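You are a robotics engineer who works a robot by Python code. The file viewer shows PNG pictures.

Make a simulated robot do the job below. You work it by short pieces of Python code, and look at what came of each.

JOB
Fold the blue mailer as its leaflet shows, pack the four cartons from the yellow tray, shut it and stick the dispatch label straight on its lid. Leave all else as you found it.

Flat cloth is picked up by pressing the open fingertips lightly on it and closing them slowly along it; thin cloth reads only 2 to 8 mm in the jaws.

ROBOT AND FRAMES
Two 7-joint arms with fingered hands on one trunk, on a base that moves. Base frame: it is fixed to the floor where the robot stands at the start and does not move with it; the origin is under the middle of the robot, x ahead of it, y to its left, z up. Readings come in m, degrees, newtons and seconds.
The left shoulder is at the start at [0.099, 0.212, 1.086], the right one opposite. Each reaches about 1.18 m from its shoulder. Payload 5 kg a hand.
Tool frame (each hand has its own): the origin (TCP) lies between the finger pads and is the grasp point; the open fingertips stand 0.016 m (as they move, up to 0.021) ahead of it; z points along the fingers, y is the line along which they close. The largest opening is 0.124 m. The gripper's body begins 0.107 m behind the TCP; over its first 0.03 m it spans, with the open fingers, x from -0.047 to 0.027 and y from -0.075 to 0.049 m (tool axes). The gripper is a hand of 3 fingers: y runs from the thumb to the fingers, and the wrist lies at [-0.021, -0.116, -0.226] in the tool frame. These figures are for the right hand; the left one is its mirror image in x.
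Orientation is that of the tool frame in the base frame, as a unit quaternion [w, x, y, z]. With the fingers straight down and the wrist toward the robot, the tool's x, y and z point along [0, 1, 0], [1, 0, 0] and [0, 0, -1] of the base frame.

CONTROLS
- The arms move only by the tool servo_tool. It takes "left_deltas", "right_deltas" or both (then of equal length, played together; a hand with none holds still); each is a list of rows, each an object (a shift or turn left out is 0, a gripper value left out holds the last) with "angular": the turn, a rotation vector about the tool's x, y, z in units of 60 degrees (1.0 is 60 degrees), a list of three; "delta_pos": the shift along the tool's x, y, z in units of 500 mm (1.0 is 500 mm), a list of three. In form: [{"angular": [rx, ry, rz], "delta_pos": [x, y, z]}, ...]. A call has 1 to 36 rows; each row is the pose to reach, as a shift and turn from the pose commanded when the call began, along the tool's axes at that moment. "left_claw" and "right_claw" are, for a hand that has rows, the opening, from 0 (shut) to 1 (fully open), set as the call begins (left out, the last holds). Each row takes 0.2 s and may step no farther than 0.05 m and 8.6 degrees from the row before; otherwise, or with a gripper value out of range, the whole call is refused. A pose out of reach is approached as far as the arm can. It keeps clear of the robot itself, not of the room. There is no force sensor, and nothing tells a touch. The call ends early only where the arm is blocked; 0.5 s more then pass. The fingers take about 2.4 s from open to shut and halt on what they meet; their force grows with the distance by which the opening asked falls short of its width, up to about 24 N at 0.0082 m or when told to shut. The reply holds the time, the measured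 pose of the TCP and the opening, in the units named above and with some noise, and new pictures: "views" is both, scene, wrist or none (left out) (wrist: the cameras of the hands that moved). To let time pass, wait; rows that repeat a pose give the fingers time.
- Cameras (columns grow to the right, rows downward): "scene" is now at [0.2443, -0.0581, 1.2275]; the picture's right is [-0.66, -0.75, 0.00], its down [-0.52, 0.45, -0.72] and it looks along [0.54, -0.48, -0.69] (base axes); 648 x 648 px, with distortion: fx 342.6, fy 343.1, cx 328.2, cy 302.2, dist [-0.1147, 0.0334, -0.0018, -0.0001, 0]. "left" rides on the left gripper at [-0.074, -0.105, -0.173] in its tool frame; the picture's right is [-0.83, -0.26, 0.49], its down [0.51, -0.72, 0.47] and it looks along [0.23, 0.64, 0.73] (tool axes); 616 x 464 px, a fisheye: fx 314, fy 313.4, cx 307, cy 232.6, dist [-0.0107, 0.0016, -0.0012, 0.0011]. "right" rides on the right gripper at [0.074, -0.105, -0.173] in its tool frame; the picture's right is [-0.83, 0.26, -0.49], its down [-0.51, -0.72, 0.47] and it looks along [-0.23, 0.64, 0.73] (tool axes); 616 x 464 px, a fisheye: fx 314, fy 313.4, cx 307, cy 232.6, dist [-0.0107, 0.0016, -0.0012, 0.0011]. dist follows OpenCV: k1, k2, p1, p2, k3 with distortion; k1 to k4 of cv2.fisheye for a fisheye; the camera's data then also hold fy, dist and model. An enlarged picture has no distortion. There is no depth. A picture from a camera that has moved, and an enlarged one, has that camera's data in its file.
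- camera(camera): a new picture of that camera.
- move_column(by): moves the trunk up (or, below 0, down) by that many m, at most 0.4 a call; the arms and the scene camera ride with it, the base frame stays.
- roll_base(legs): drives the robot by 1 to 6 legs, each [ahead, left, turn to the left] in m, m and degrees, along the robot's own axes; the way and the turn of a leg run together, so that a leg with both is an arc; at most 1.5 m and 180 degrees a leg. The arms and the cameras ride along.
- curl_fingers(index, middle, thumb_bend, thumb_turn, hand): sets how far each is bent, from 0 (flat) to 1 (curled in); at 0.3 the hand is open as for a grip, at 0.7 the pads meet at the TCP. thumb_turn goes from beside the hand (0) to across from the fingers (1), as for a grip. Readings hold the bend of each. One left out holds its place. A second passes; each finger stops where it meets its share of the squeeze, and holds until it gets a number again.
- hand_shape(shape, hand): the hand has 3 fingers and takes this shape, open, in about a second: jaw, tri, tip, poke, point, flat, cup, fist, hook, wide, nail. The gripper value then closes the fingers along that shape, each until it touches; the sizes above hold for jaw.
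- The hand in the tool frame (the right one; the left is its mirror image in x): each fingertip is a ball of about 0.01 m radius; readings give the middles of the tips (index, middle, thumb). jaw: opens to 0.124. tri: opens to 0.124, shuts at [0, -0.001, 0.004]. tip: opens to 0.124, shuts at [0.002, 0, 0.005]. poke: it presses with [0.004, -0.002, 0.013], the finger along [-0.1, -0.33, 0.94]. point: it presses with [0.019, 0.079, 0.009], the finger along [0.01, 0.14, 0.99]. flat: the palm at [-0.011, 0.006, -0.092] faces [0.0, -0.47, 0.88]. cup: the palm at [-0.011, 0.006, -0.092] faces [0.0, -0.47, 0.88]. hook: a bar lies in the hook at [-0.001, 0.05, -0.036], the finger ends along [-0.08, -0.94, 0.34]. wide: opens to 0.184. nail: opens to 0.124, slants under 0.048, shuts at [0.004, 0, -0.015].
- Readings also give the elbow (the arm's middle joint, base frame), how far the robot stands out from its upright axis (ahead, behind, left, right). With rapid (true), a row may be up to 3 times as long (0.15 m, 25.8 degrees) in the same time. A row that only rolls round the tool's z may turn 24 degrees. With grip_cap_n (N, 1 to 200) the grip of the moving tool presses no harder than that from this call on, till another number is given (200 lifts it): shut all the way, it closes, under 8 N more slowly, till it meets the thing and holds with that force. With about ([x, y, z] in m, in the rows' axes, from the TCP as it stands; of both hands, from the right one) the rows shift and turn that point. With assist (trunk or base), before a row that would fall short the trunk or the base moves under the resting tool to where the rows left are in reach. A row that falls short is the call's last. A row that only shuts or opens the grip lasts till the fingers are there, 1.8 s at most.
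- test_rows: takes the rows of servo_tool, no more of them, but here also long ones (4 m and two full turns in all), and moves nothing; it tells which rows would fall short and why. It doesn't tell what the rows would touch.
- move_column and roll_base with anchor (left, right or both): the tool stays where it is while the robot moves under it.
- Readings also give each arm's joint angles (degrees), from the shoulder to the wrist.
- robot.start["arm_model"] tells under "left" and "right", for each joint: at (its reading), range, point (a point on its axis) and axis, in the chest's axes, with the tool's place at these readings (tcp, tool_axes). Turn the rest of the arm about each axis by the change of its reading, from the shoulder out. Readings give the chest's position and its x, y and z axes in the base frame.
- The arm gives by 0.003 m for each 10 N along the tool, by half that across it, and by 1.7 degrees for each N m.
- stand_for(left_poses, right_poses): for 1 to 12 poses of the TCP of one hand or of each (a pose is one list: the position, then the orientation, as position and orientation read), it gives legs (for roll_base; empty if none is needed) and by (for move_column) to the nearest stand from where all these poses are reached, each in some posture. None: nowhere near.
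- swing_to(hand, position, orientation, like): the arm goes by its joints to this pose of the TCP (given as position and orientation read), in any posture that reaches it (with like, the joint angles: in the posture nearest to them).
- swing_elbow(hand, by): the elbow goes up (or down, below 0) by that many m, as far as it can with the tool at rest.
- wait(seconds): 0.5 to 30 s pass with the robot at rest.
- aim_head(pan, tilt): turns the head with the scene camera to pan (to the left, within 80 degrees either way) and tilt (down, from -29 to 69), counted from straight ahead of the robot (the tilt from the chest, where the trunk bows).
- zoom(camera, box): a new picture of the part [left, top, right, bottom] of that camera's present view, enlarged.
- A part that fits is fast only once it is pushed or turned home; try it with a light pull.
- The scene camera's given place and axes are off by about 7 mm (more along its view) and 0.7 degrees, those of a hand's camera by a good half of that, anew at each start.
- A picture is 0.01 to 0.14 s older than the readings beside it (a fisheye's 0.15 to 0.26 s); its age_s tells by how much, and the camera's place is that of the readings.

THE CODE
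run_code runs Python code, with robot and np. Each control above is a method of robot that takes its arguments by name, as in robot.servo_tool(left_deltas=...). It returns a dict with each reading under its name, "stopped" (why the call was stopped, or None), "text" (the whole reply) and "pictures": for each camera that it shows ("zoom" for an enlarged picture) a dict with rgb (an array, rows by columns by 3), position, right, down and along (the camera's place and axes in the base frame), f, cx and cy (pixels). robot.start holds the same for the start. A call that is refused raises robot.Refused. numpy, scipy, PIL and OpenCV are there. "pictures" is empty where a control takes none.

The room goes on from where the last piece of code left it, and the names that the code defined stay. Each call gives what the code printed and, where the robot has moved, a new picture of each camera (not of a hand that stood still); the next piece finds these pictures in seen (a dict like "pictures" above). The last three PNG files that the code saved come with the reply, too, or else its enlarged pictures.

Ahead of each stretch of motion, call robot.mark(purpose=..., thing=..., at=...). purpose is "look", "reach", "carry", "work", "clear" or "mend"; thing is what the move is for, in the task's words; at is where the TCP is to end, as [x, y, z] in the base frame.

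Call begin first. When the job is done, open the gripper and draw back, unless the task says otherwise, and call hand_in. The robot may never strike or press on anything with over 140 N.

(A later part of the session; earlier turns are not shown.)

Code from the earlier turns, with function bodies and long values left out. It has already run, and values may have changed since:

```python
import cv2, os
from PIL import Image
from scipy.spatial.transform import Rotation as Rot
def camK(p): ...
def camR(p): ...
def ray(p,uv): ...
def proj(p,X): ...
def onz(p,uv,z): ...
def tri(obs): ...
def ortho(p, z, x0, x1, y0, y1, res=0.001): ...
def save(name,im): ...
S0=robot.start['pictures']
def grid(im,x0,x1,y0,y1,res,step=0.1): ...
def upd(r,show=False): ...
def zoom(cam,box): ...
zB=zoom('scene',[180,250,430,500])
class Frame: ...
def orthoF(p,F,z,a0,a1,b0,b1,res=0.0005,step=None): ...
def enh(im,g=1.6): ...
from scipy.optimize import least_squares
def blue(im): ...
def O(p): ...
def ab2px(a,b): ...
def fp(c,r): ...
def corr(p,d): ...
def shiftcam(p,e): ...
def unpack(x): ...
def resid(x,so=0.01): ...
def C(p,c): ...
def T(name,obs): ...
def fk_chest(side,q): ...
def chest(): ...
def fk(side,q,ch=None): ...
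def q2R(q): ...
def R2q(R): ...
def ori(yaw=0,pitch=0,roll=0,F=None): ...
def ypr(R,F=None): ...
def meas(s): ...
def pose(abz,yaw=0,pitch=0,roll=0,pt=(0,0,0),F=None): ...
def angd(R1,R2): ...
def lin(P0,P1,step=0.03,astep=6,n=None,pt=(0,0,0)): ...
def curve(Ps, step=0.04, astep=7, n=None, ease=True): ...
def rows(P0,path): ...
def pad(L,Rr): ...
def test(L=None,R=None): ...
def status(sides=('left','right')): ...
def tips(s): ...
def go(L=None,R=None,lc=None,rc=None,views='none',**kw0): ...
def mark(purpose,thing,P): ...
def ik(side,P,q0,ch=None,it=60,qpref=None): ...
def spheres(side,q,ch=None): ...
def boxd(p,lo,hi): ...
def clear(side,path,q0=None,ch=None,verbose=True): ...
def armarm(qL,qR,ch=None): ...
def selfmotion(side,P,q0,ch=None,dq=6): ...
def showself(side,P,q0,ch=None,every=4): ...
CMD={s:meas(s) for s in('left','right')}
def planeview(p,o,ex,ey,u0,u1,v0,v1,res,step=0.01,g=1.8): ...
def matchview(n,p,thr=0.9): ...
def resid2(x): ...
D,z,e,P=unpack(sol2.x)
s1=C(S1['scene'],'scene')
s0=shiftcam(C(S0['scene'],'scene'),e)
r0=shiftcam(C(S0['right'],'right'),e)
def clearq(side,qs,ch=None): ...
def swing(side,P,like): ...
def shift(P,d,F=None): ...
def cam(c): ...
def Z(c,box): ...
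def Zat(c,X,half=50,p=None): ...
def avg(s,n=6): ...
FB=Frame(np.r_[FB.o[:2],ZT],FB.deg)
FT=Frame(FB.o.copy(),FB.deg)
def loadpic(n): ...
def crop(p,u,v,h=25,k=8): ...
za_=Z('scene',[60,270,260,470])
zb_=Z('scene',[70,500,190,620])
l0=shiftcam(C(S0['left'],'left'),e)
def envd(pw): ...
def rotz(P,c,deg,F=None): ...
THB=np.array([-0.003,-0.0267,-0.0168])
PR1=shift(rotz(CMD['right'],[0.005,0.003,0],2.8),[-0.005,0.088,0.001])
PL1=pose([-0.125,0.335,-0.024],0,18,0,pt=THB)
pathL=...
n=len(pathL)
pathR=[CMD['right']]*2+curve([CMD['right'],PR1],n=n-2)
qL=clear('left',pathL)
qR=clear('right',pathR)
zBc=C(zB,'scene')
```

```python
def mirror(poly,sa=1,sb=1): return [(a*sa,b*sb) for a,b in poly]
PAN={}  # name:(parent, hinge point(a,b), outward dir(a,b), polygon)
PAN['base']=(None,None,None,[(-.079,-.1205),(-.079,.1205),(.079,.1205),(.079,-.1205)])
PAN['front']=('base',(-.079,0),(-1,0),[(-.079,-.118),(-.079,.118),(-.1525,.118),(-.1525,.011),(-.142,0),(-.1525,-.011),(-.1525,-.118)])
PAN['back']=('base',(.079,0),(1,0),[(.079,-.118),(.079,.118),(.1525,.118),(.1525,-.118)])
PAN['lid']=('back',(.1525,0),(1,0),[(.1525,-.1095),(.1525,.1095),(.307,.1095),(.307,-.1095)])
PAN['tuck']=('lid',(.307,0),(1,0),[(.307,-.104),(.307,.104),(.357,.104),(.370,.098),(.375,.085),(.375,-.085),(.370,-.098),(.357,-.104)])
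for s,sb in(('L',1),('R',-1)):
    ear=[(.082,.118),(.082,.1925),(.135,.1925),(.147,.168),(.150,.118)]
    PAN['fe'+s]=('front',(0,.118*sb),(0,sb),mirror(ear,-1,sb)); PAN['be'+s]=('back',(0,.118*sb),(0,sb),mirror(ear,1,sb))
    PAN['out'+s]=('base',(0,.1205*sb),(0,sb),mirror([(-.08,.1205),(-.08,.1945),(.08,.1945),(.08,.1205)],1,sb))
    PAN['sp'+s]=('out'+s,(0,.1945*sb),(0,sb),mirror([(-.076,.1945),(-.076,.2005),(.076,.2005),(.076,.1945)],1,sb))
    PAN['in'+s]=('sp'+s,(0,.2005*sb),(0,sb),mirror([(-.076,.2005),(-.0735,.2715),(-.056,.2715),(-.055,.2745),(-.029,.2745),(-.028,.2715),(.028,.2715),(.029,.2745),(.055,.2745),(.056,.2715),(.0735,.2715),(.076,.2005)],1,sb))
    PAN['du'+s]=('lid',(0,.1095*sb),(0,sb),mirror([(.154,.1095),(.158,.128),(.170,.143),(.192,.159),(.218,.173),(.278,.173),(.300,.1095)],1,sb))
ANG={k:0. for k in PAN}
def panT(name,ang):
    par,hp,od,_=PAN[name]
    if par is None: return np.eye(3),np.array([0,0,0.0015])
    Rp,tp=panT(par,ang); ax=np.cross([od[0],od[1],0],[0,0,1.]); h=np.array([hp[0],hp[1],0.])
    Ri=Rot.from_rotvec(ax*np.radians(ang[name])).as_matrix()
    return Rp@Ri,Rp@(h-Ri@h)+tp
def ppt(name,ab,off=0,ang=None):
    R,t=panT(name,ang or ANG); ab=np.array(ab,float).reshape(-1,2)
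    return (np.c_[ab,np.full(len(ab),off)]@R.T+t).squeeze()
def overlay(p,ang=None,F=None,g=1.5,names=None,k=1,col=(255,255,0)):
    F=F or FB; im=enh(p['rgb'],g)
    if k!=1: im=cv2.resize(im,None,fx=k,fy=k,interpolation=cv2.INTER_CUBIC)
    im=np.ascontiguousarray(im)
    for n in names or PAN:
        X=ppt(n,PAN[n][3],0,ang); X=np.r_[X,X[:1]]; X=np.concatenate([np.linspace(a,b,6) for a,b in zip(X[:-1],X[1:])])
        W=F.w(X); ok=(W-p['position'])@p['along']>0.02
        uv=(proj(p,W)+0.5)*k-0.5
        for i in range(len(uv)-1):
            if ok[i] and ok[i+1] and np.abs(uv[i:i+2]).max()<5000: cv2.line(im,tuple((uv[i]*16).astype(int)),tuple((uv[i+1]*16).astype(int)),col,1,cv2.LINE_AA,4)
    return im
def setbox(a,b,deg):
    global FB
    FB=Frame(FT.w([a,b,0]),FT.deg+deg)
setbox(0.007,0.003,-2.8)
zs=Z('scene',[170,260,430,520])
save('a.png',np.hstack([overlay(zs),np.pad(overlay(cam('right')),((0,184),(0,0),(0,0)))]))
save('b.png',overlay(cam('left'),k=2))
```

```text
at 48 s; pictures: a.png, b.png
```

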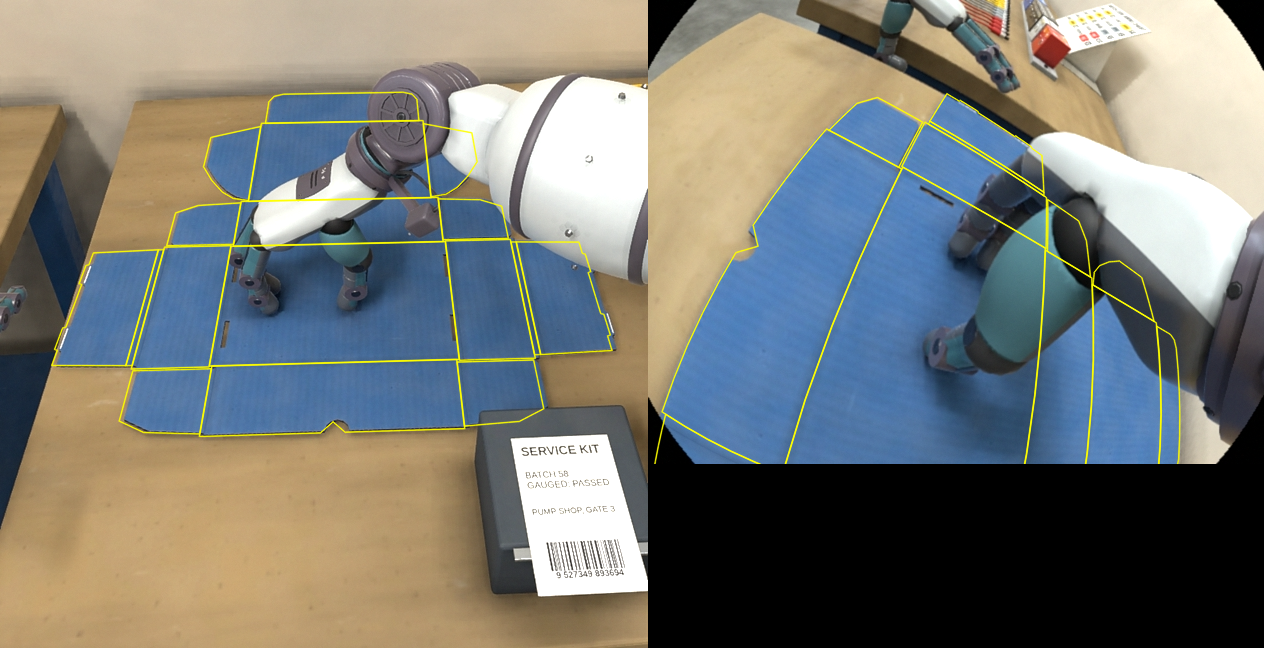

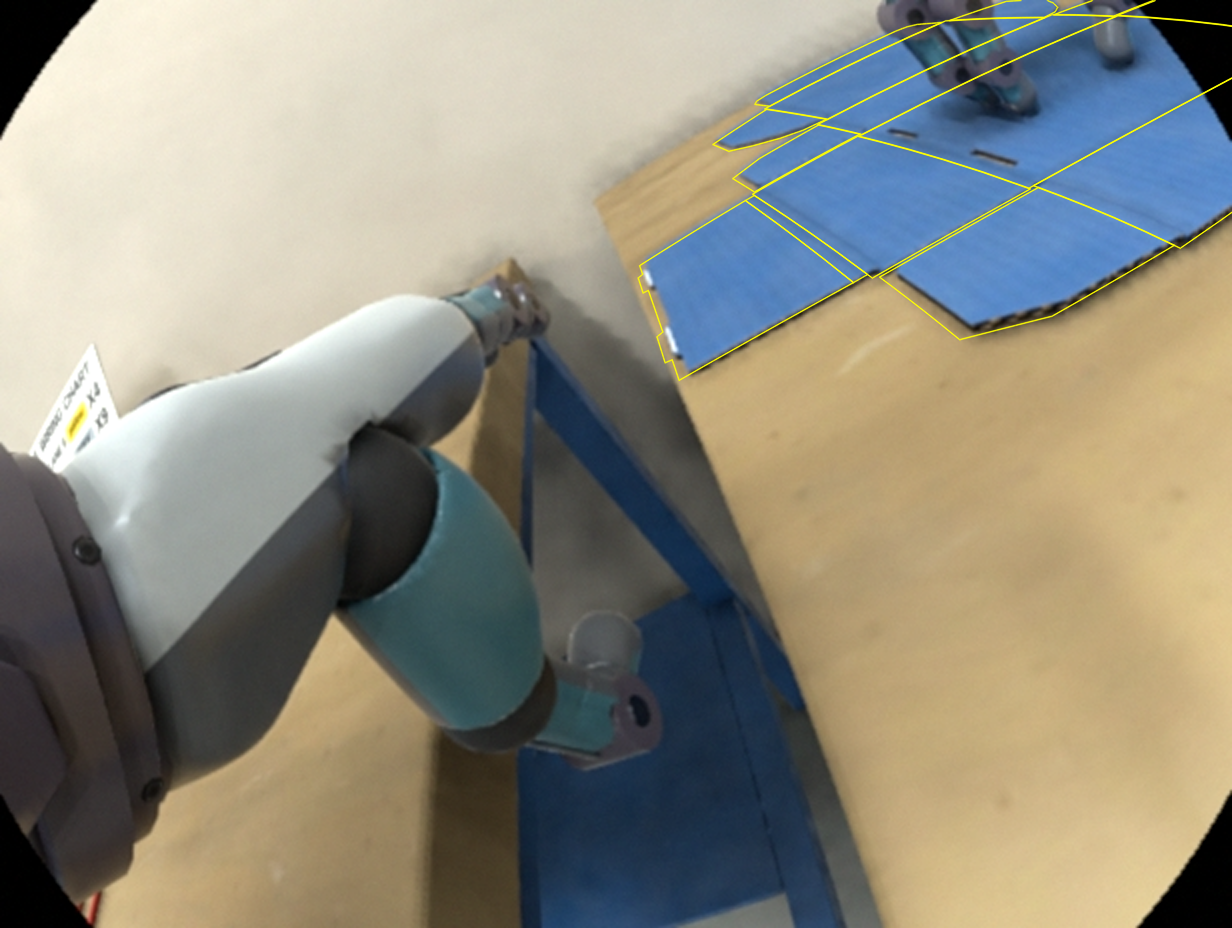

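```python
setbox(0.007,0.0005,-2.8)
IDX=np.array([0.008,0.0406,0.0055])
def pT(abz,yaw=0,pitch=0,roll=0,pt=(0,0,0)): return pose(abz,yaw,pitch,roll,pt,F=FT)
o=(15,-10,-10)
Pa=pT([0.1025,-0.218,0.03],*o,pt=IDX); Pb=pT([0.1025,-0.214,0.0105],*o,pt=IDX); Pc=pT([0.1025,-0.116,0.0105],*o,pt=IDX)
up=shift(CMD['right'],[0,-0.01,0.025])
p1=curve([CMD['right'],up,pT([0.09,-0.17,0.05],25,-8,-8,pt=IDX),Pa])+lin(Pa,Pb,n=3)
p2=lin(Pb,Pc,n=10)
qR=clear('right',p1+p2); print(qR[len(p1)].round(0),FT.l(fk('right',qR[len(p1)])[2][3]))
for t in ([0.008,0.0406,0.0055],[-0.015,0.0411,0.0054],[0.0001,-0.0421,0.0042]): print(FT.l(Pb[0]+Pb[1]@t))
test(R=p1+p2)
```

```text
right ikerr 0.0001 qend [ 82.  34. -78.  86.  45. -70.  37.] {'leaflet': (np.float64(0.042), 'arm0.13', 15)}
[ 81.  41. -77.  87.  48. -66.  31.] [-0.3455 -0.5079  0.3178]
[ 0.1025 -0.214   0.0105]
[ 0.1095 -0.2356  0.0144]
[ 0.0262 -0.2423  0.0275]
every row is in reach
right fingertips at the last pose, as now bent (base frame): [[0.945, -0.494, 0.861], [0.949, -0.516, 0.865], [0.869, -0.506, 0.877]]
at 48 s; pictures: scene
```

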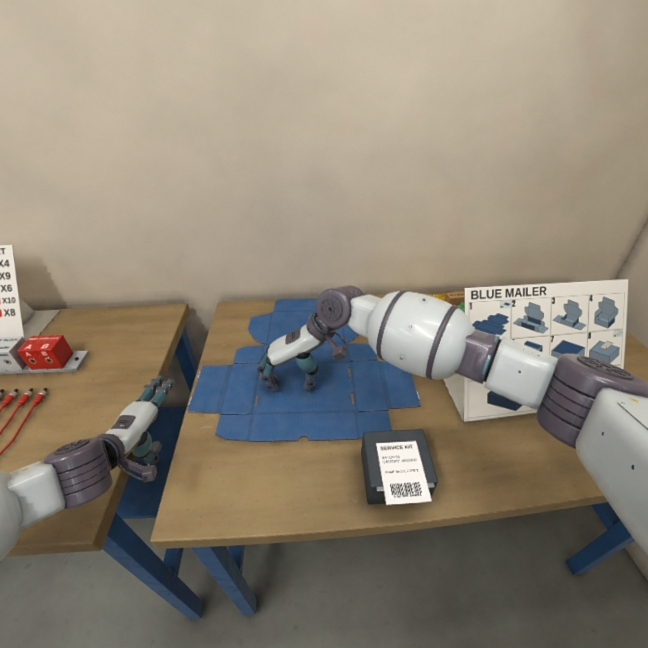

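```python
mark('reach','blue mailer',Pb)
r=go(R=p1); status(['right'])
er=(meas('right')[0]-CMD['right'][0])[2]
dz=float(np.clip(er-0.0006,-0.001,0.002)); print('dz',dz)
Pb2=shift(Pb,[0,0,dz],FT); Pc=shift(Pc,[0,0,dz],FT)
mark('carry','blue mailer',Pc)
r=go(R=lin(shift(Pb2,[0,0.002,0],FT),Pc,n=9)); status(['right'])
setbox(0.007,0.089,-1.5)
zs=Z('scene',[130,260,410,540]); save('a.png',overlay(zs)); save('b.png',overlay(cam('left'),k=2))
```

```text
right tcp [ 0.0721 -0.2291  0.0264] ypr [ 17.9  -9.9 -10. ] err mm [ 1.1 -1.1  2.1] deg 0.2 gap 0.0624 jaw [0.5, 0.5, 0.5, 1.0]
    tips [[0.0077, 0.0409, 0.005], [-0.0152, 0.0404, 0.0055], [0.0004, -0.0412, 0.0043]] -> [[0.1074, -0.2107, 0.0132], [0.1144, -0.2322, 0.0167], [0.0329, -0.2422, 0.0292]]
    q [81.3, 42.0, -76.6, 87.6, 48.9, -65.6, 30.7] elbow [-0.33 -0.53  0.32]
dz 0.0015476487062587203
right tcp [ 0.065  -0.1297  0.0259] ypr [ 17.8 -10.  -10.1] err mm [-1.3  0.4  0.1] deg 0.1 gap 0.0624 jaw [0.5, 0.5, 0.5, 1.0]
    tips [[0.0077, 0.0409, 0.005], [-0.0152, 0.0404, 0.0055], [0.0004, -0.0412, 0.0043]] -> [[0.1003, -0.1113, 0.0126], [0.1073, -0.1328, 0.0162], [0.0258, -0.1427, 0.0288]]
    q [81.8, 33.7, -77.4, 86.7, 45.2, -70.4, 36.8] elbow [-0.3  -0.47  0.31]
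at 53 s; pictures: scene, right, a.png, b.png
```

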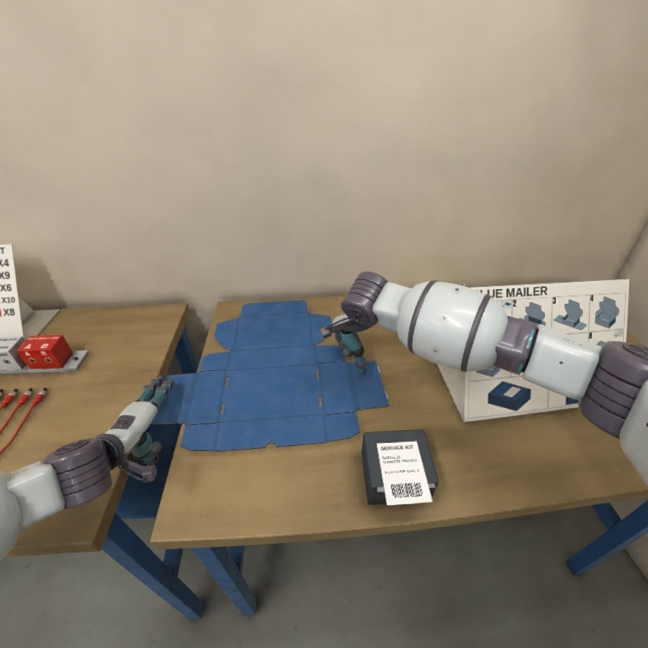

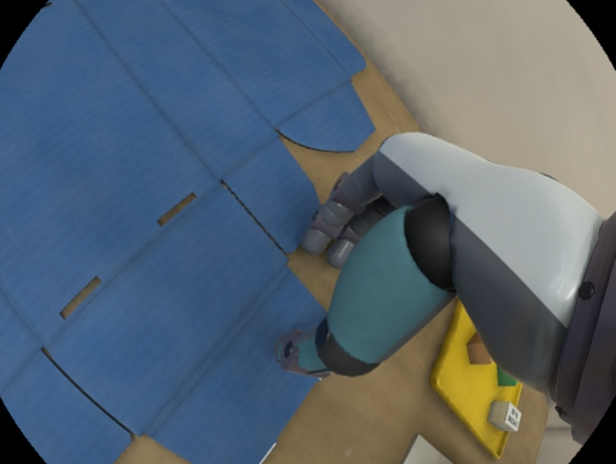

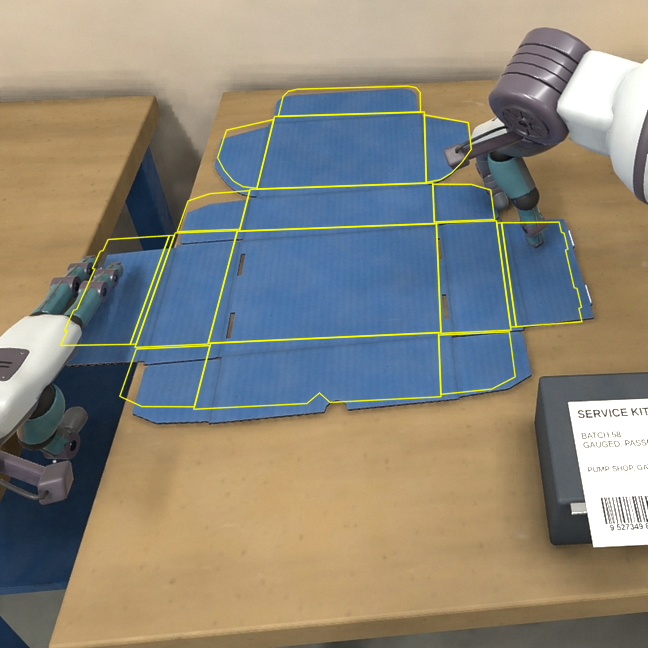

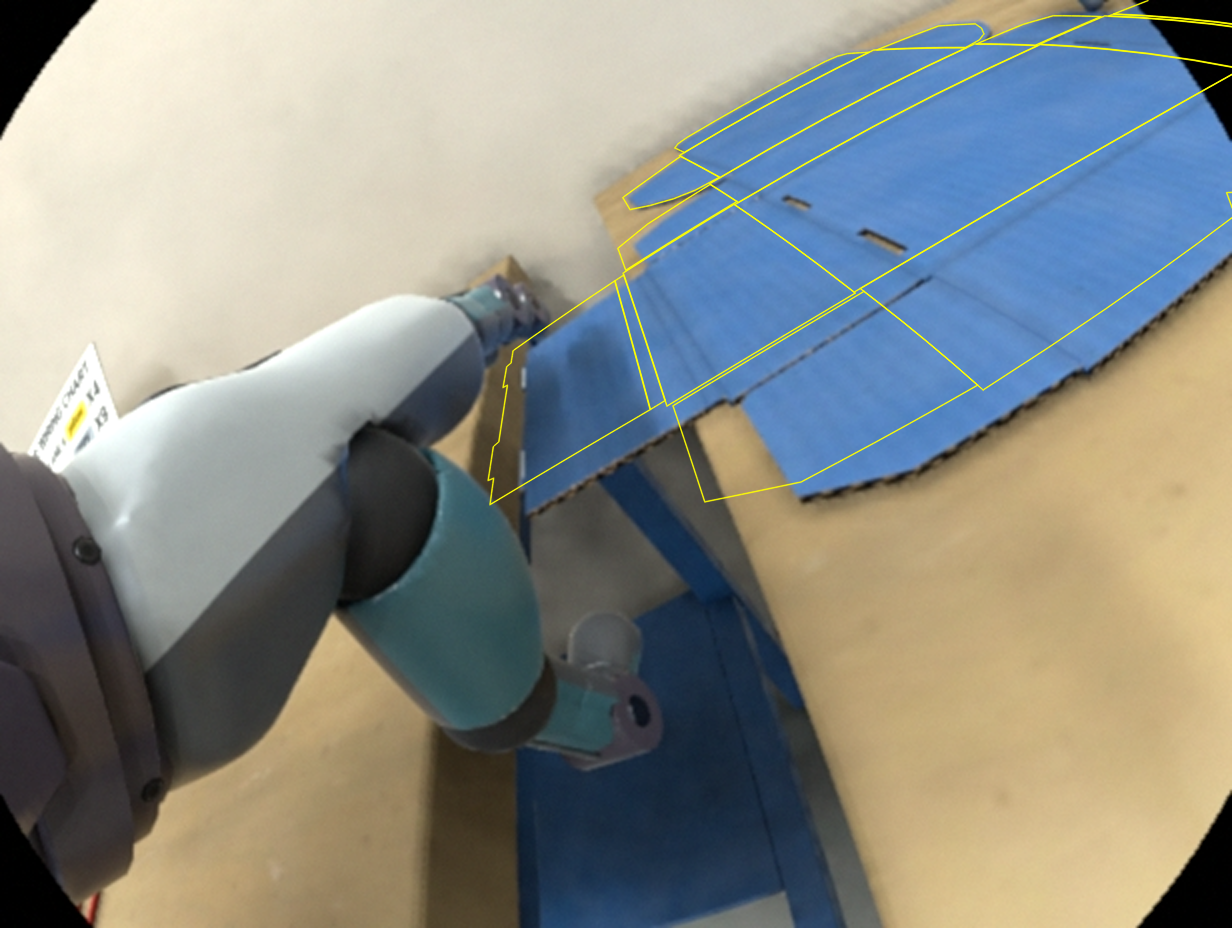

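```python
BOX=[0.,0.,0.]
def setbox(a,b,deg):
    global FB
    BOX[:]=[a,b,deg]; FB=Frame(FT.w([a,b,0]),FT.deg+deg)
def fit(picks,free=(),posefree=True,apply=True):
    # picks: (pic,panel,(a,b),off,(u,v))
    def unp(x):
        ang=dict(ANG); ang.update(dict(zip(free,x[3:]))); b=x[:3] if posefree else BOX
        return ang,Frame(FT.w([b[0],b[1],0]),FT.deg+b[2])
    def rs(x):
        ang,F=unp(x); r=[]
        for p,n,ab,off,uv in picks:
            X=F.w(ppt(n,ab,off,ang)); v=ray(p,uv)[0]; d=X-p['position']; r+=list((d-v*(d@v))*1000)
        return np.array(r+[1e-3*(x[0]-BOX[0]),1e-3*(x[1]-BOX[1]),1e-4*(x[2]-BOX[2])])
    s=least_squares(rs,np.r_[BOX,[ANG[k] for k in free]],x_scale=[.01,.01,1]+[1]*len(free))
    print('pose',s.x[:3].round(4),{k:round(float(v),1) for k,v in zip(free,s.x[3:])},'res mm',np.linalg.norm(s.fun[:-3].reshape(-1,3),axis=1).round(1))
    if apply:
        if posefree: setbox(*s.x[:3])
        ANG.update(dict(zip(free,s.x[3:])))
    return s
setbox(0,0.08,1)
SL={'LB':(.042,.1147),'LF':(-.042,.1147),'RB':(.042,-.1147),'RF':(-.042,-.1147)}
cl=cam('left'); cr=cam('right'); t=0.0015
fit([(zs,'base',SL['LB'],t,(241.5,264)),(zs,'base',SL['LF'],t,(231,325)),(zs,'inR',(-.0735,-.2715),t,(592,319)),(zs,'inR',(.0735,-.2715),t,(567,219)),(zs,'feL',(-.135,.1925),t,(132,412))])
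fit([(cr,'base',SL['RB'],t,(178,208)),(cr,'base',SL['RF'],t,(81,297))],apply=False)
fit([(cl,'base',SL['LB'],t,(398,101)),(cl,'base',SL['LF'],t,(441.5,120)),(cl,'feL',(-.135,.1925),t,(400.5,247.5)),(cl,'front',(-.1525,.118),t,(544,186))],apply=False)
zl=Z('left',[230,130,420,270]); save('a.png',overlay(zl))
```

```text
pose [-0.0042  0.0776  1.0237] {} res mm [1.  1.2 3.1 2.6 0.7]
pose [-0.0028  0.0801  1.4645] {} res mm [0.2 0.2]
pose [-0.0047  0.073   0.8723] {} res mm [1.  1.  1.3 1.1]
at 53 s; pictures: a.png
```

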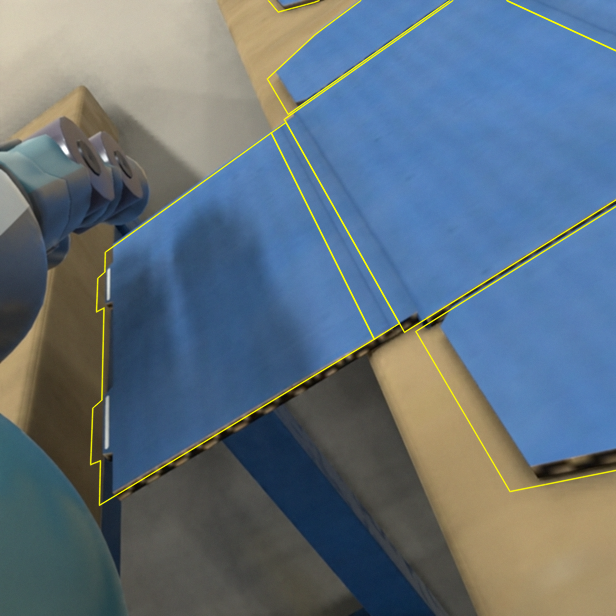

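```python
La=pT([-0.078,0.338,-0.022],0,18,0,pt=THB); Lb=pT([-0.078,0.338,-0.004],0,18,0,pt=THB); Lc=pT([-0.086,0.345,-0.004],0,18,0,pt=THB)
Rn=shift(CMD['right'],[-0.008,0.044,0],FT)
pL=lin(CMD['left'],La,n=3)+lin(La,Lb,n=3)+lin(Lb,Lc,n=5); pR=[CMD['right']]*6+lin(CMD['right'],Rn,n=5)
mark('carry','blue mailer',Rn)
r=go(pL,pR); status()
setbox(-0.012,0.121,1.0)
zs=Z('scene',[100,260,380,540]); save('a.png',overlay(zs)); save('b.png',overlay(cam('left'),k=2))
```

```text
left tcp [-0.0466  0.2698 -0.0126] ypr [-1.1 17.8 -0.1] err mm [-0.2 -1.4 -0.9] deg 0.2 gap 0.132 fingers [0.0, 0.0, 0.4, 1.0]
    tips [[-0.0176, 0.1187, -0.0304], [0.0139, 0.132, -0.0231], [-0.0034, -0.0274, -0.0162]] -> [[0.0567, 0.2503, 0.0528], [0.0723, 0.2815, 0.0498], [-0.0777, 0.2671, -0.0056]]
    q [47.3, 66.7, -58.7, 111.5, 6.4, -42.8, 73.4] elbow [-0.55  0.56  0.3 ]
right tcp [ 0.0589 -0.1672  0.0254] ypr [ 14.  -10.  -10.1] err mm [-1.1  0.2 -0.4] deg 0.1 gap 0.0625 jaw [0.5, 0.5, 0.5, 1.0]
    tips [[0.0077, 0.0409, 0.005], [-0.0152, 0.0404, 0.0055], [0.0004, -0.0412, 0.0043]] -> [[0.0953, -0.1513, 0.0121], [0.1009, -0.1732, 0.0157], [0.0189, -0.1776, 0.0283]]
    q [81.9, 30.3, -78.2, 87.0, 43.7, -72.4, 40.1] elbow [-0.3 -0.5  0.3]
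at 56 s; pictures: scene, right, left, a.png, b.png
```

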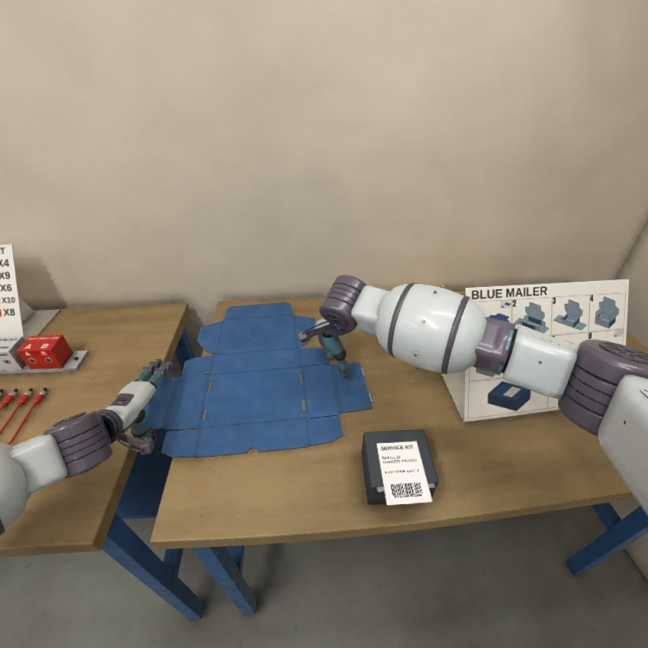

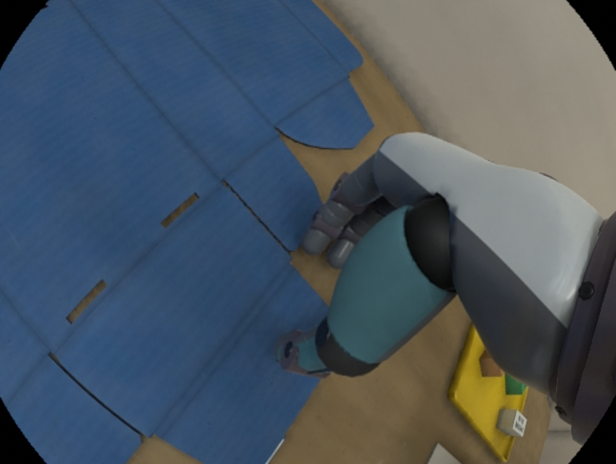

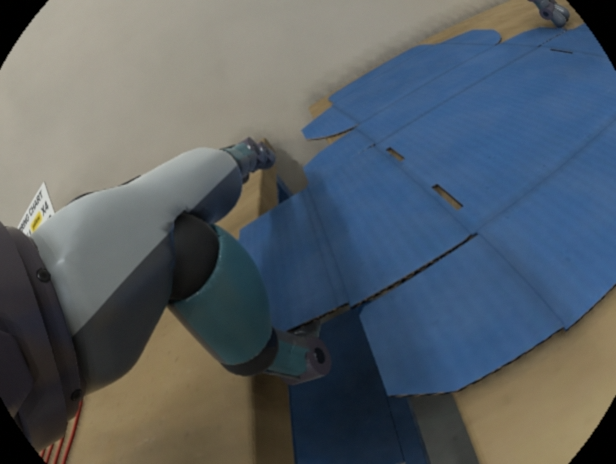

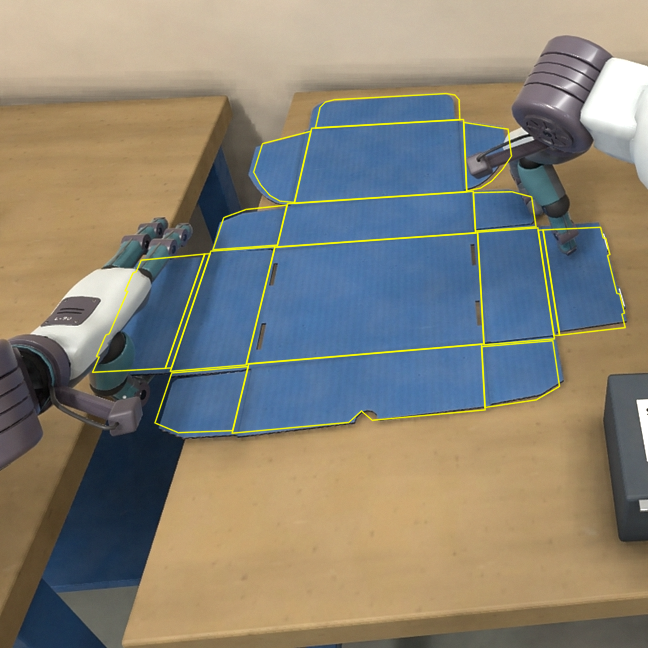

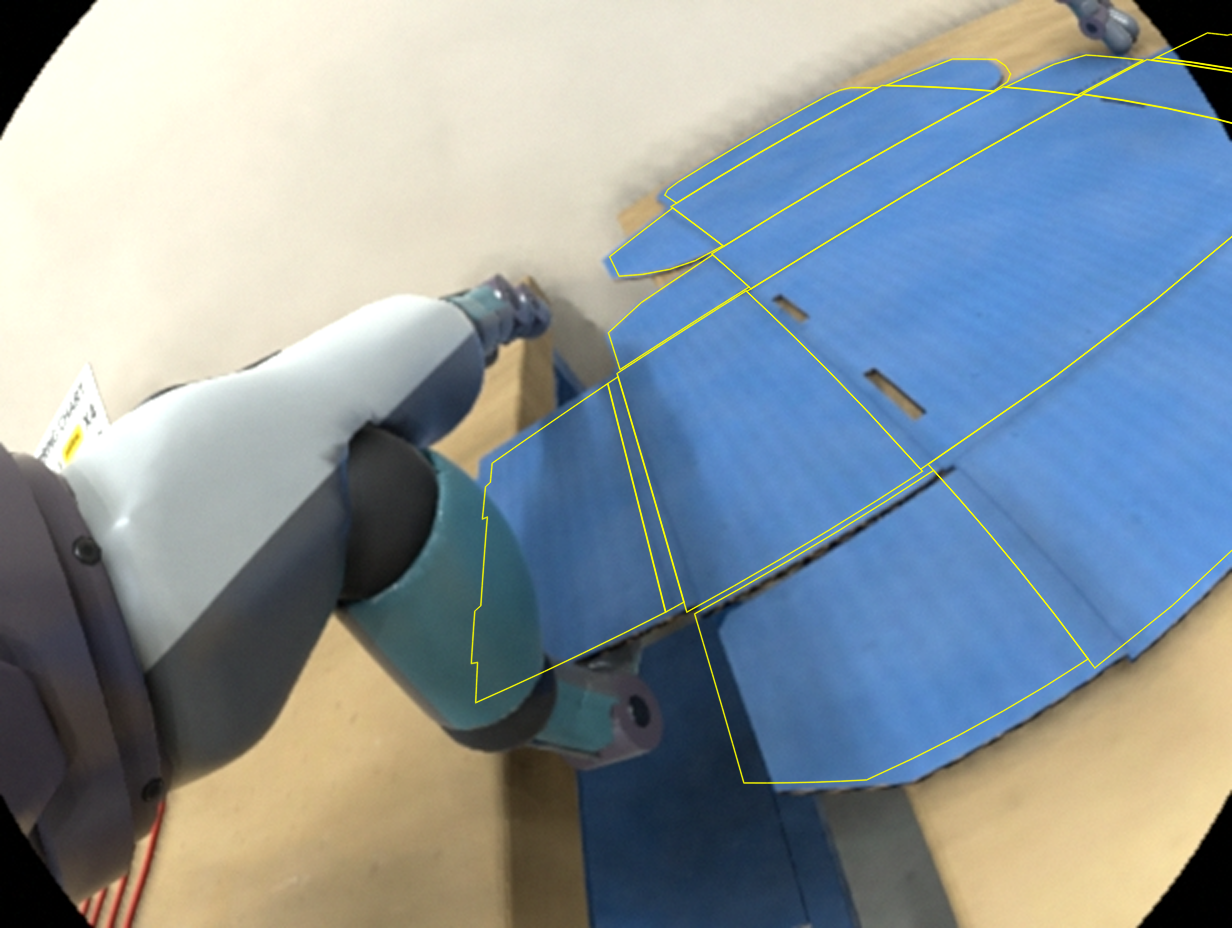

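```python
La=pT([-0.11,0.345,-0.02],0,18,0,pt=THB); Lb=pT([-0.215,0.335,-0.024],0,18,0,pt=THB); Lc=pT([-0.21,0.305,-0.024],0,18,0,pt=THB)
Rn=shift(CMD['right'],[-0.015,0.053,0],FT)
pL=lin(CMD['left'],La,n=2)+lin(La,Lb,n=4)+lin(Lb,Lc,n=5); pR=[CMD['right']]*5+lin(CMD['right'],Rn,n=6)
qL=clear('left',pL)
mark('carry','blue mailer',Rn)
r=go(pL,pR); status()
setbox(-0.03,0.173,2.0)
zs=Z('scene',[90,260,370,540]); save('a.png',overlay(zs)); save('b.png',overlay(cam('left'),k=2))
```

```text
left ikerr 0.0000 qend [ 34.  71. -58. 126.  -9. -51.  86.] {'table': (np.float64(0.037), 'back', 10), 'other': (np.float64(0.037), 'back', 3)}
left tcp [-0.1645  0.1903 -0.0309] ypr [-1.1 17.8 -0.1] err mm [-0.4  0.5  0.8] deg 0.2 gap 0.1319 fingers [0.0, 0.0, 0.4, 1.0]
    tips [[-0.0176, 0.1187, -0.0304], [0.0139, 0.132, -0.0231], [-0.0034, -0.0274, -0.0162]] -> [[-0.0612, 0.1708, 0.0345], [-0.0457, 0.202, 0.0315], [-0.1956, 0.1876, -0.0239]]
    q [35.2, 71.6, -59.0, 125.4, -9.2, -50.5, 86.5] elbow [-0.6   0.54  0.31]
right tcp [ 0.0517 -0.156   0.0267] ypr [ 14.1 -10.  -10.1] err mm [-1.4  1.6  0.9] deg 0.1 gap 0.0625 jaw [0.5, 0.5, 0.5, 1.0]
    tips [[0.0093, 0.0412, 0.0043], [-0.0152, 0.0404, 0.0055], [0.0004, -0.0412, 0.0043]] -> [[0.088, -0.1382, 0.0138], [0.0937, -0.1619, 0.017], [0.0117, -0.1664, 0.0296]]
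    q [82.0, 26.2, -79.1, 87.4, 41.9, -75.1, 44.0] elbow [-0.28 -0.52  0.3 ]
at 59 s; pictures: scene, right, left, a.png, b.png
```

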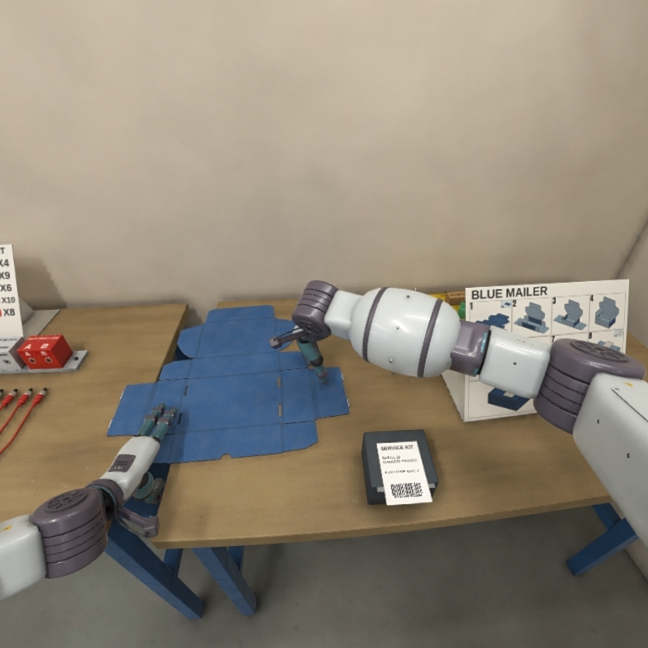

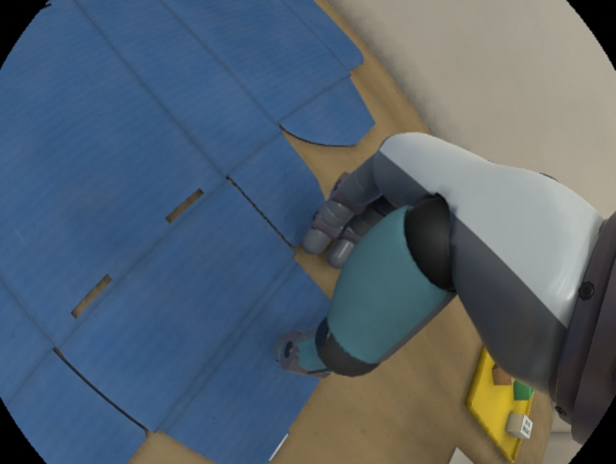

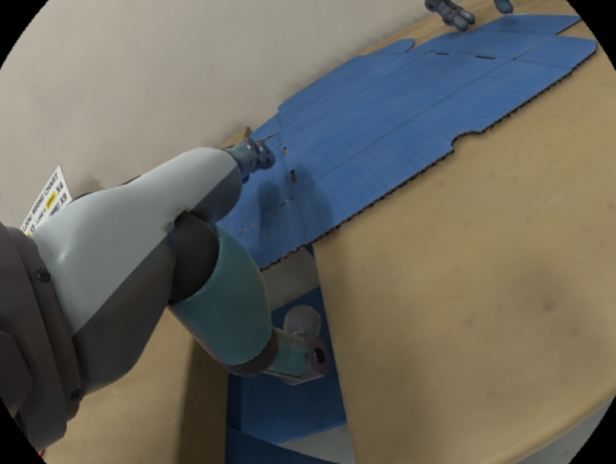

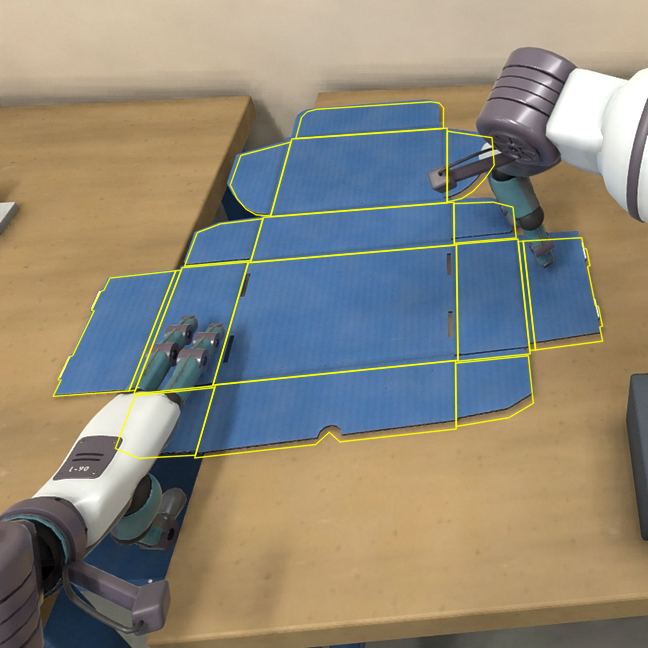

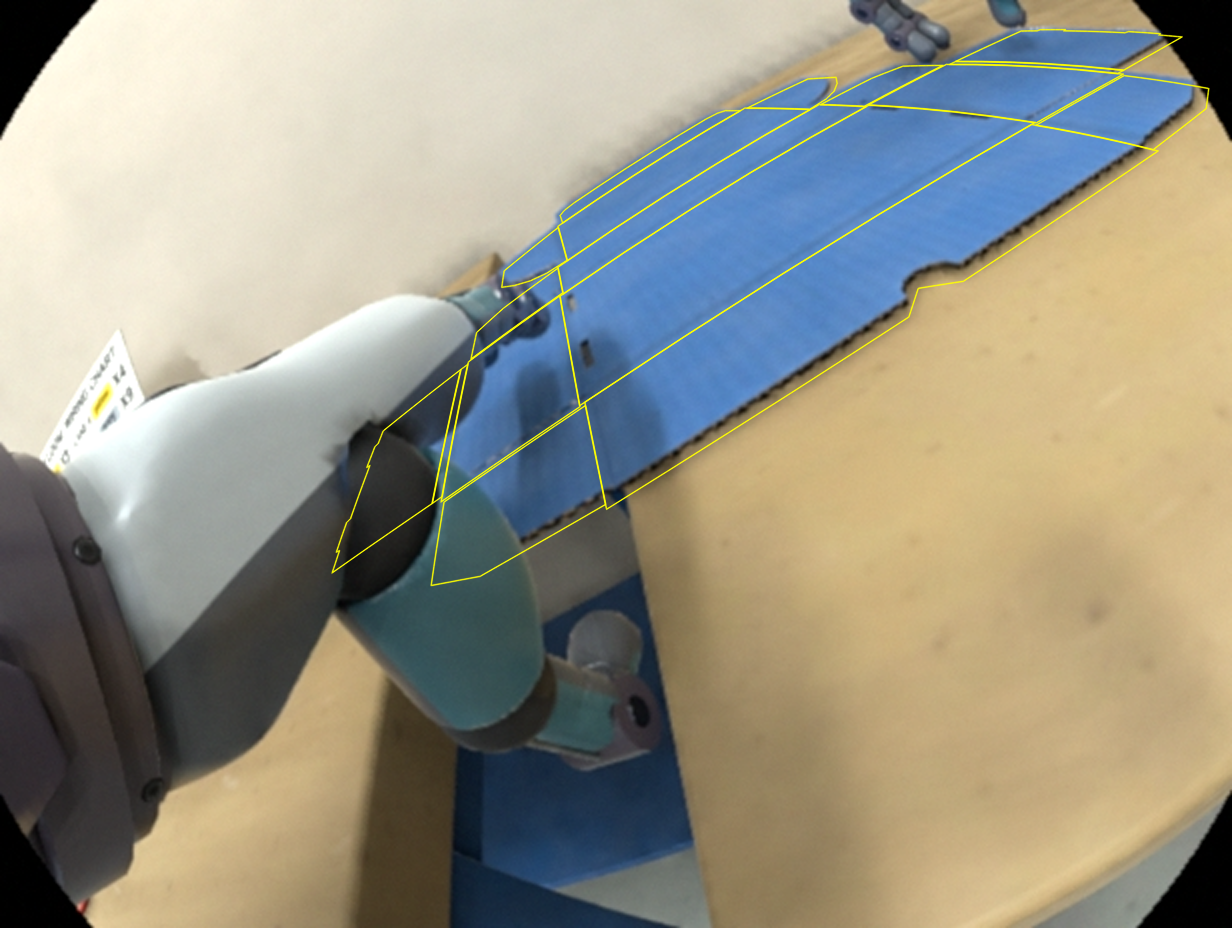

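```python
cl=cam('left'); cr=cam('right')
fit([(cr,'base',SL['RB'],t,(184.5,206)),(cr,'base',SL['RF'],t,(91,296))],apply=False)
fit([(zs,'base',SL['LB'],t,(245.5,284)),(zs,'base',SL['LF'],t,(230,349)),(zs,'base',SL['RB'],t,(449.5,264)),(zs,'base',SL['RF'],t,(450.5,324)),(cl,'front',(-.1525,.118),t,(303,245)),(cl,'front',(-.1525,-.011),t,(482,131))])
def arcpt(th,r,B,side='front',off=0.0125):
    th=np.radians(th); out=r*np.cos(th)+off*np.sin(th); z=0.0015+r*np.sin(th)-off*np.cos(th)
    if side=='front': return np.array([-0.079-out,B,z])
    if side=='back': return np.array([0.079+out,B,z])
    if side=='L': return np.array([B,0.1205+out,z])
    if side=='R': return np.array([B,-0.1205-out,z])
Bg=FB.l(FT.w([-0.16,0.298,0]))[1]; print('Bg',Bg)
PRh=pose([0.0,-0.045,0.032],80); PRp=pose([0.0,-0.045,0.0158],80)
pR=curve([CMD['right'],shift(CMD['right'],[0,-0.004,0.025]),pose([0.02,-0.09,0.055],60,-3,-3),PRh])+lin(PRh,PRp,n=3)
La=pose([-0.137,Bg,-0.02],-2,18,0,pt=THB)
pL=[CMD['left']]*(len(pR)-5)+lin(CMD['left'],La,n=5)
mark('reach','front wall of the blue mailer',La)
qL=clear('left',pL); qR=clear('right',pR); armarm(qL,qR)
r=go(pL,pR); status()
ths=[0,6,12,19,26,33,40,47]
pL=[pose(arcpt(th,0.058,np.interp(th,[0,24,47],[Bg,Bg,0.102])),-2,np.interp(th,[0,47],[18,12]),0,pt=THB) for th in ths]
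mark('work','front wall of the blue mailer',pL[-1])
r=go(L=pL); status()
ANG['front']=47
save('a.png',np.hstack([overlay(cam('left')),overlay(cam('right'))]))
```

```text
pose [-0.0247  0.1752  2.8234] {} res mm [0.5 0.5]
pose [-0.0253  0.1731  3.1553] {} res mm [0.6 1.3 1.2 2.  2.1 2.2]
Bg 0.13214813679328566
left ikerr 0.0001 qend [ 39.  68. -59. 122.  -5. -52.  82.] {'table': (np.float64(0.037), 'back', 0), 'other': (np.float64(0.056), 'back', 10)}
right ikerr 0.0000 qend [ 80.  19. -78.  80.  83. -55. -31.] {'table': (np.float64(0.076), 'back', 15)}
arm-arm (np.float64(0.148), 'back', 'back', 15)
left tcp [-0.1069  0.1343 -0.0273] ypr [-1.7 18.1 -0.1] err mm [-0.6  0.2  0.4] deg 0.3 gap 0.1319 fingers [0.0, 0.0, 0.4, 1.0]
    tips [[-0.0176, 0.1187, -0.0304], [0.0139, 0.132, -0.0231], [-0.0034, -0.0274, -0.0162]] -> [[-0.0042, 0.1136, 0.0386], [0.0117, 0.1446, 0.0357], [-0.1381, 0.1319, -0.0204]]
    q [39.7, 67.8, -59.5, 122.0, -5.4, -51.8, 83.2] elbow [-0.54  0.49  0.29]
right tcp [ 0.0003 -0.0454  0.0188] ypr [80.   0.1  0. ] err mm [ 0.3 -0.4  3. ] deg 0.1 gap 0.0626 jaw [0.5, 0.5, 0.5, 1.0]
    tips [[0.0081, 0.0398, 0.006], [-0.0152, 0.0404, 0.0055], [0.0004, -0.0412, 0.0043]] -> [[-0.0008, -0.0048, 0.0129], [0.0223, -0.0083, 0.0134], [-0.0072, -0.0859, 0.0144]]
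    q [80.3, 19.3, -78.0, 79.4, 83.2, -54.9, -31.6] elbow [-0.28 -0.5   0.28]
left tcp [-0.098   0.1034  0.0231] ypr [-2.1 12.1 -0.2] err mm [ 0.1 -0.6 -1.4] deg 0.2 gap 0.1359 fingers [0.0, 0.0, 0.39, 1.0]
    tips [[-0.0176, 0.1187, -0.0304], [0.0139, 0.132, -0.0231], [-0.0003, -0.0294, -0.0152]] -> [[0.011, 0.0819, 0.0777], [0.0267, 0.1128, 0.0733], [-0.1299, 0.1043, 0.0318]]
    q [47.1, 66.2, -58.5, 125.4, 11.2, -59.4, 72.6] elbow [-0.51  0.48  0.3 ]
right tcp [ 0.0022 -0.0452  0.0214] ypr [79.9  0.5  0.1] err mm [ 2.2 -0.2  5.6] deg 0.5 gap 0.0606 jaw [0.51, 0.5, 0.5, 1.0]
    tips [[0.0085, 0.0388, 0.0045], [-0.0152, 0.0404, 0.0055], [0.0, -0.0407, 0.0033]] -> [[0.0006, -0.0055, 0.0172], [0.0242, -0.0081, 0.0162], [-0.0049, -0.0853, 0.0178]]
    q [80.4, 19.5, -77.8, 79.5, 83.5, -54.8, -31.7] elbow [-0.28 -0.51  0.28]
at 64 s; pictures: scene, right, left, a.png
```

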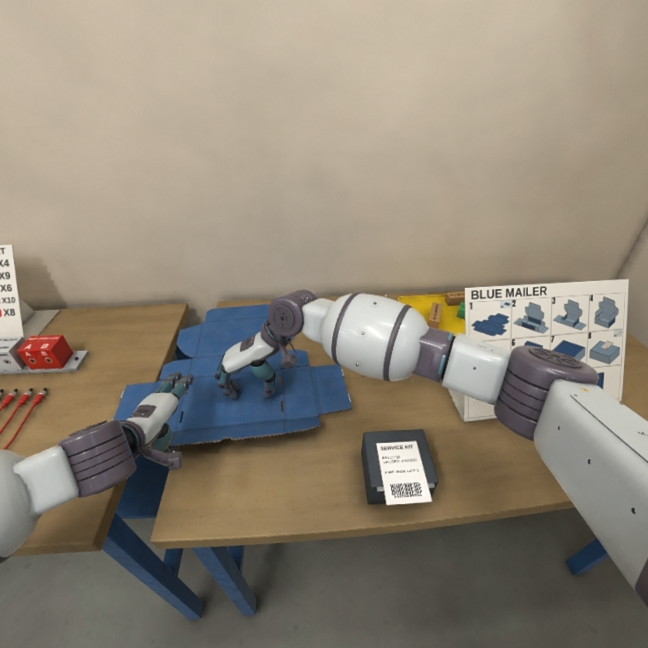

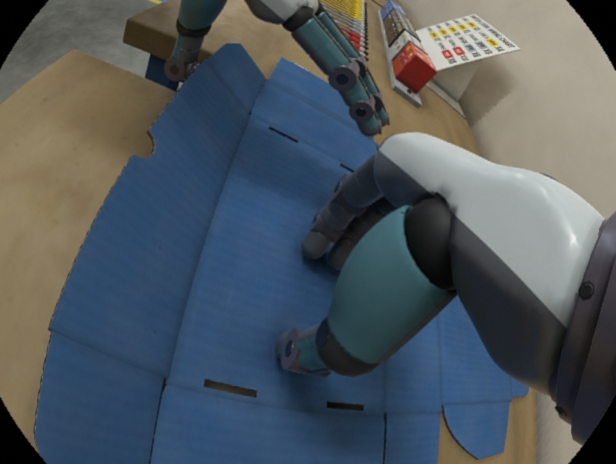

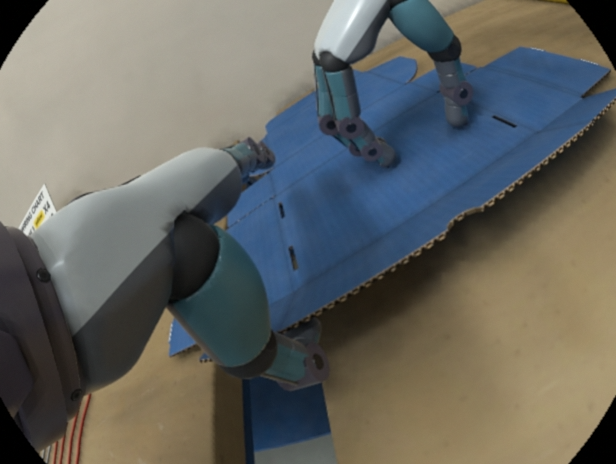

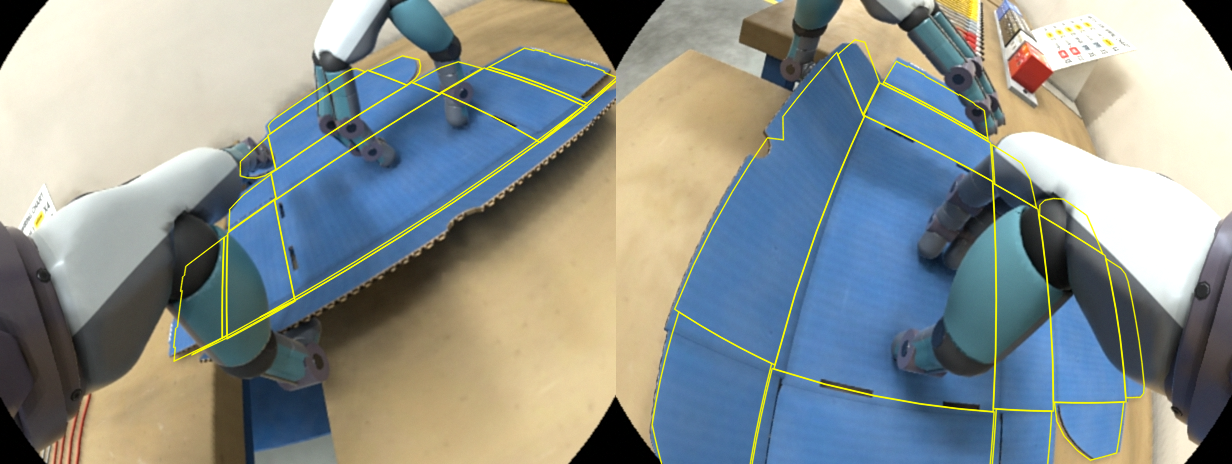

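```python
z1=Z('right',[130,0,290,160]); z2=Z('left',[220,270,380,430]); z3=Z('scene',[110,340,360,500])
save('a.png',np.hstack([enh(z1['rgb'],2),enh(z2['rgb'],2)])); save('b.png',enh(z3['rgb'],2))
cl=cam('left'); cr=cam('right')
for n,a,b in (('RF',(505,121),(231,388)),('LF',(292.5,257),(284,134.5)),('notchL',(447,229),(153,130)),('notchR',(481,208),(146,157))):
    X,er=tri([(cl,a),(cr,b)]); print(n,FB.l(X),er)
```

```text
RF [-0.0347 -0.1201  0.0039] [0.0003, 0.0003]
LF [-0.0391  0.1105  0.0072] [0.0005, 0.0005]
notchL [-0.1347  0.0046  0.0451] [0.0007, 0.0007]
notchR [-0.1307 -0.0178  0.0419] [0.0033, 0.0033]
at 64 s; pictures: a.png, b.png
```

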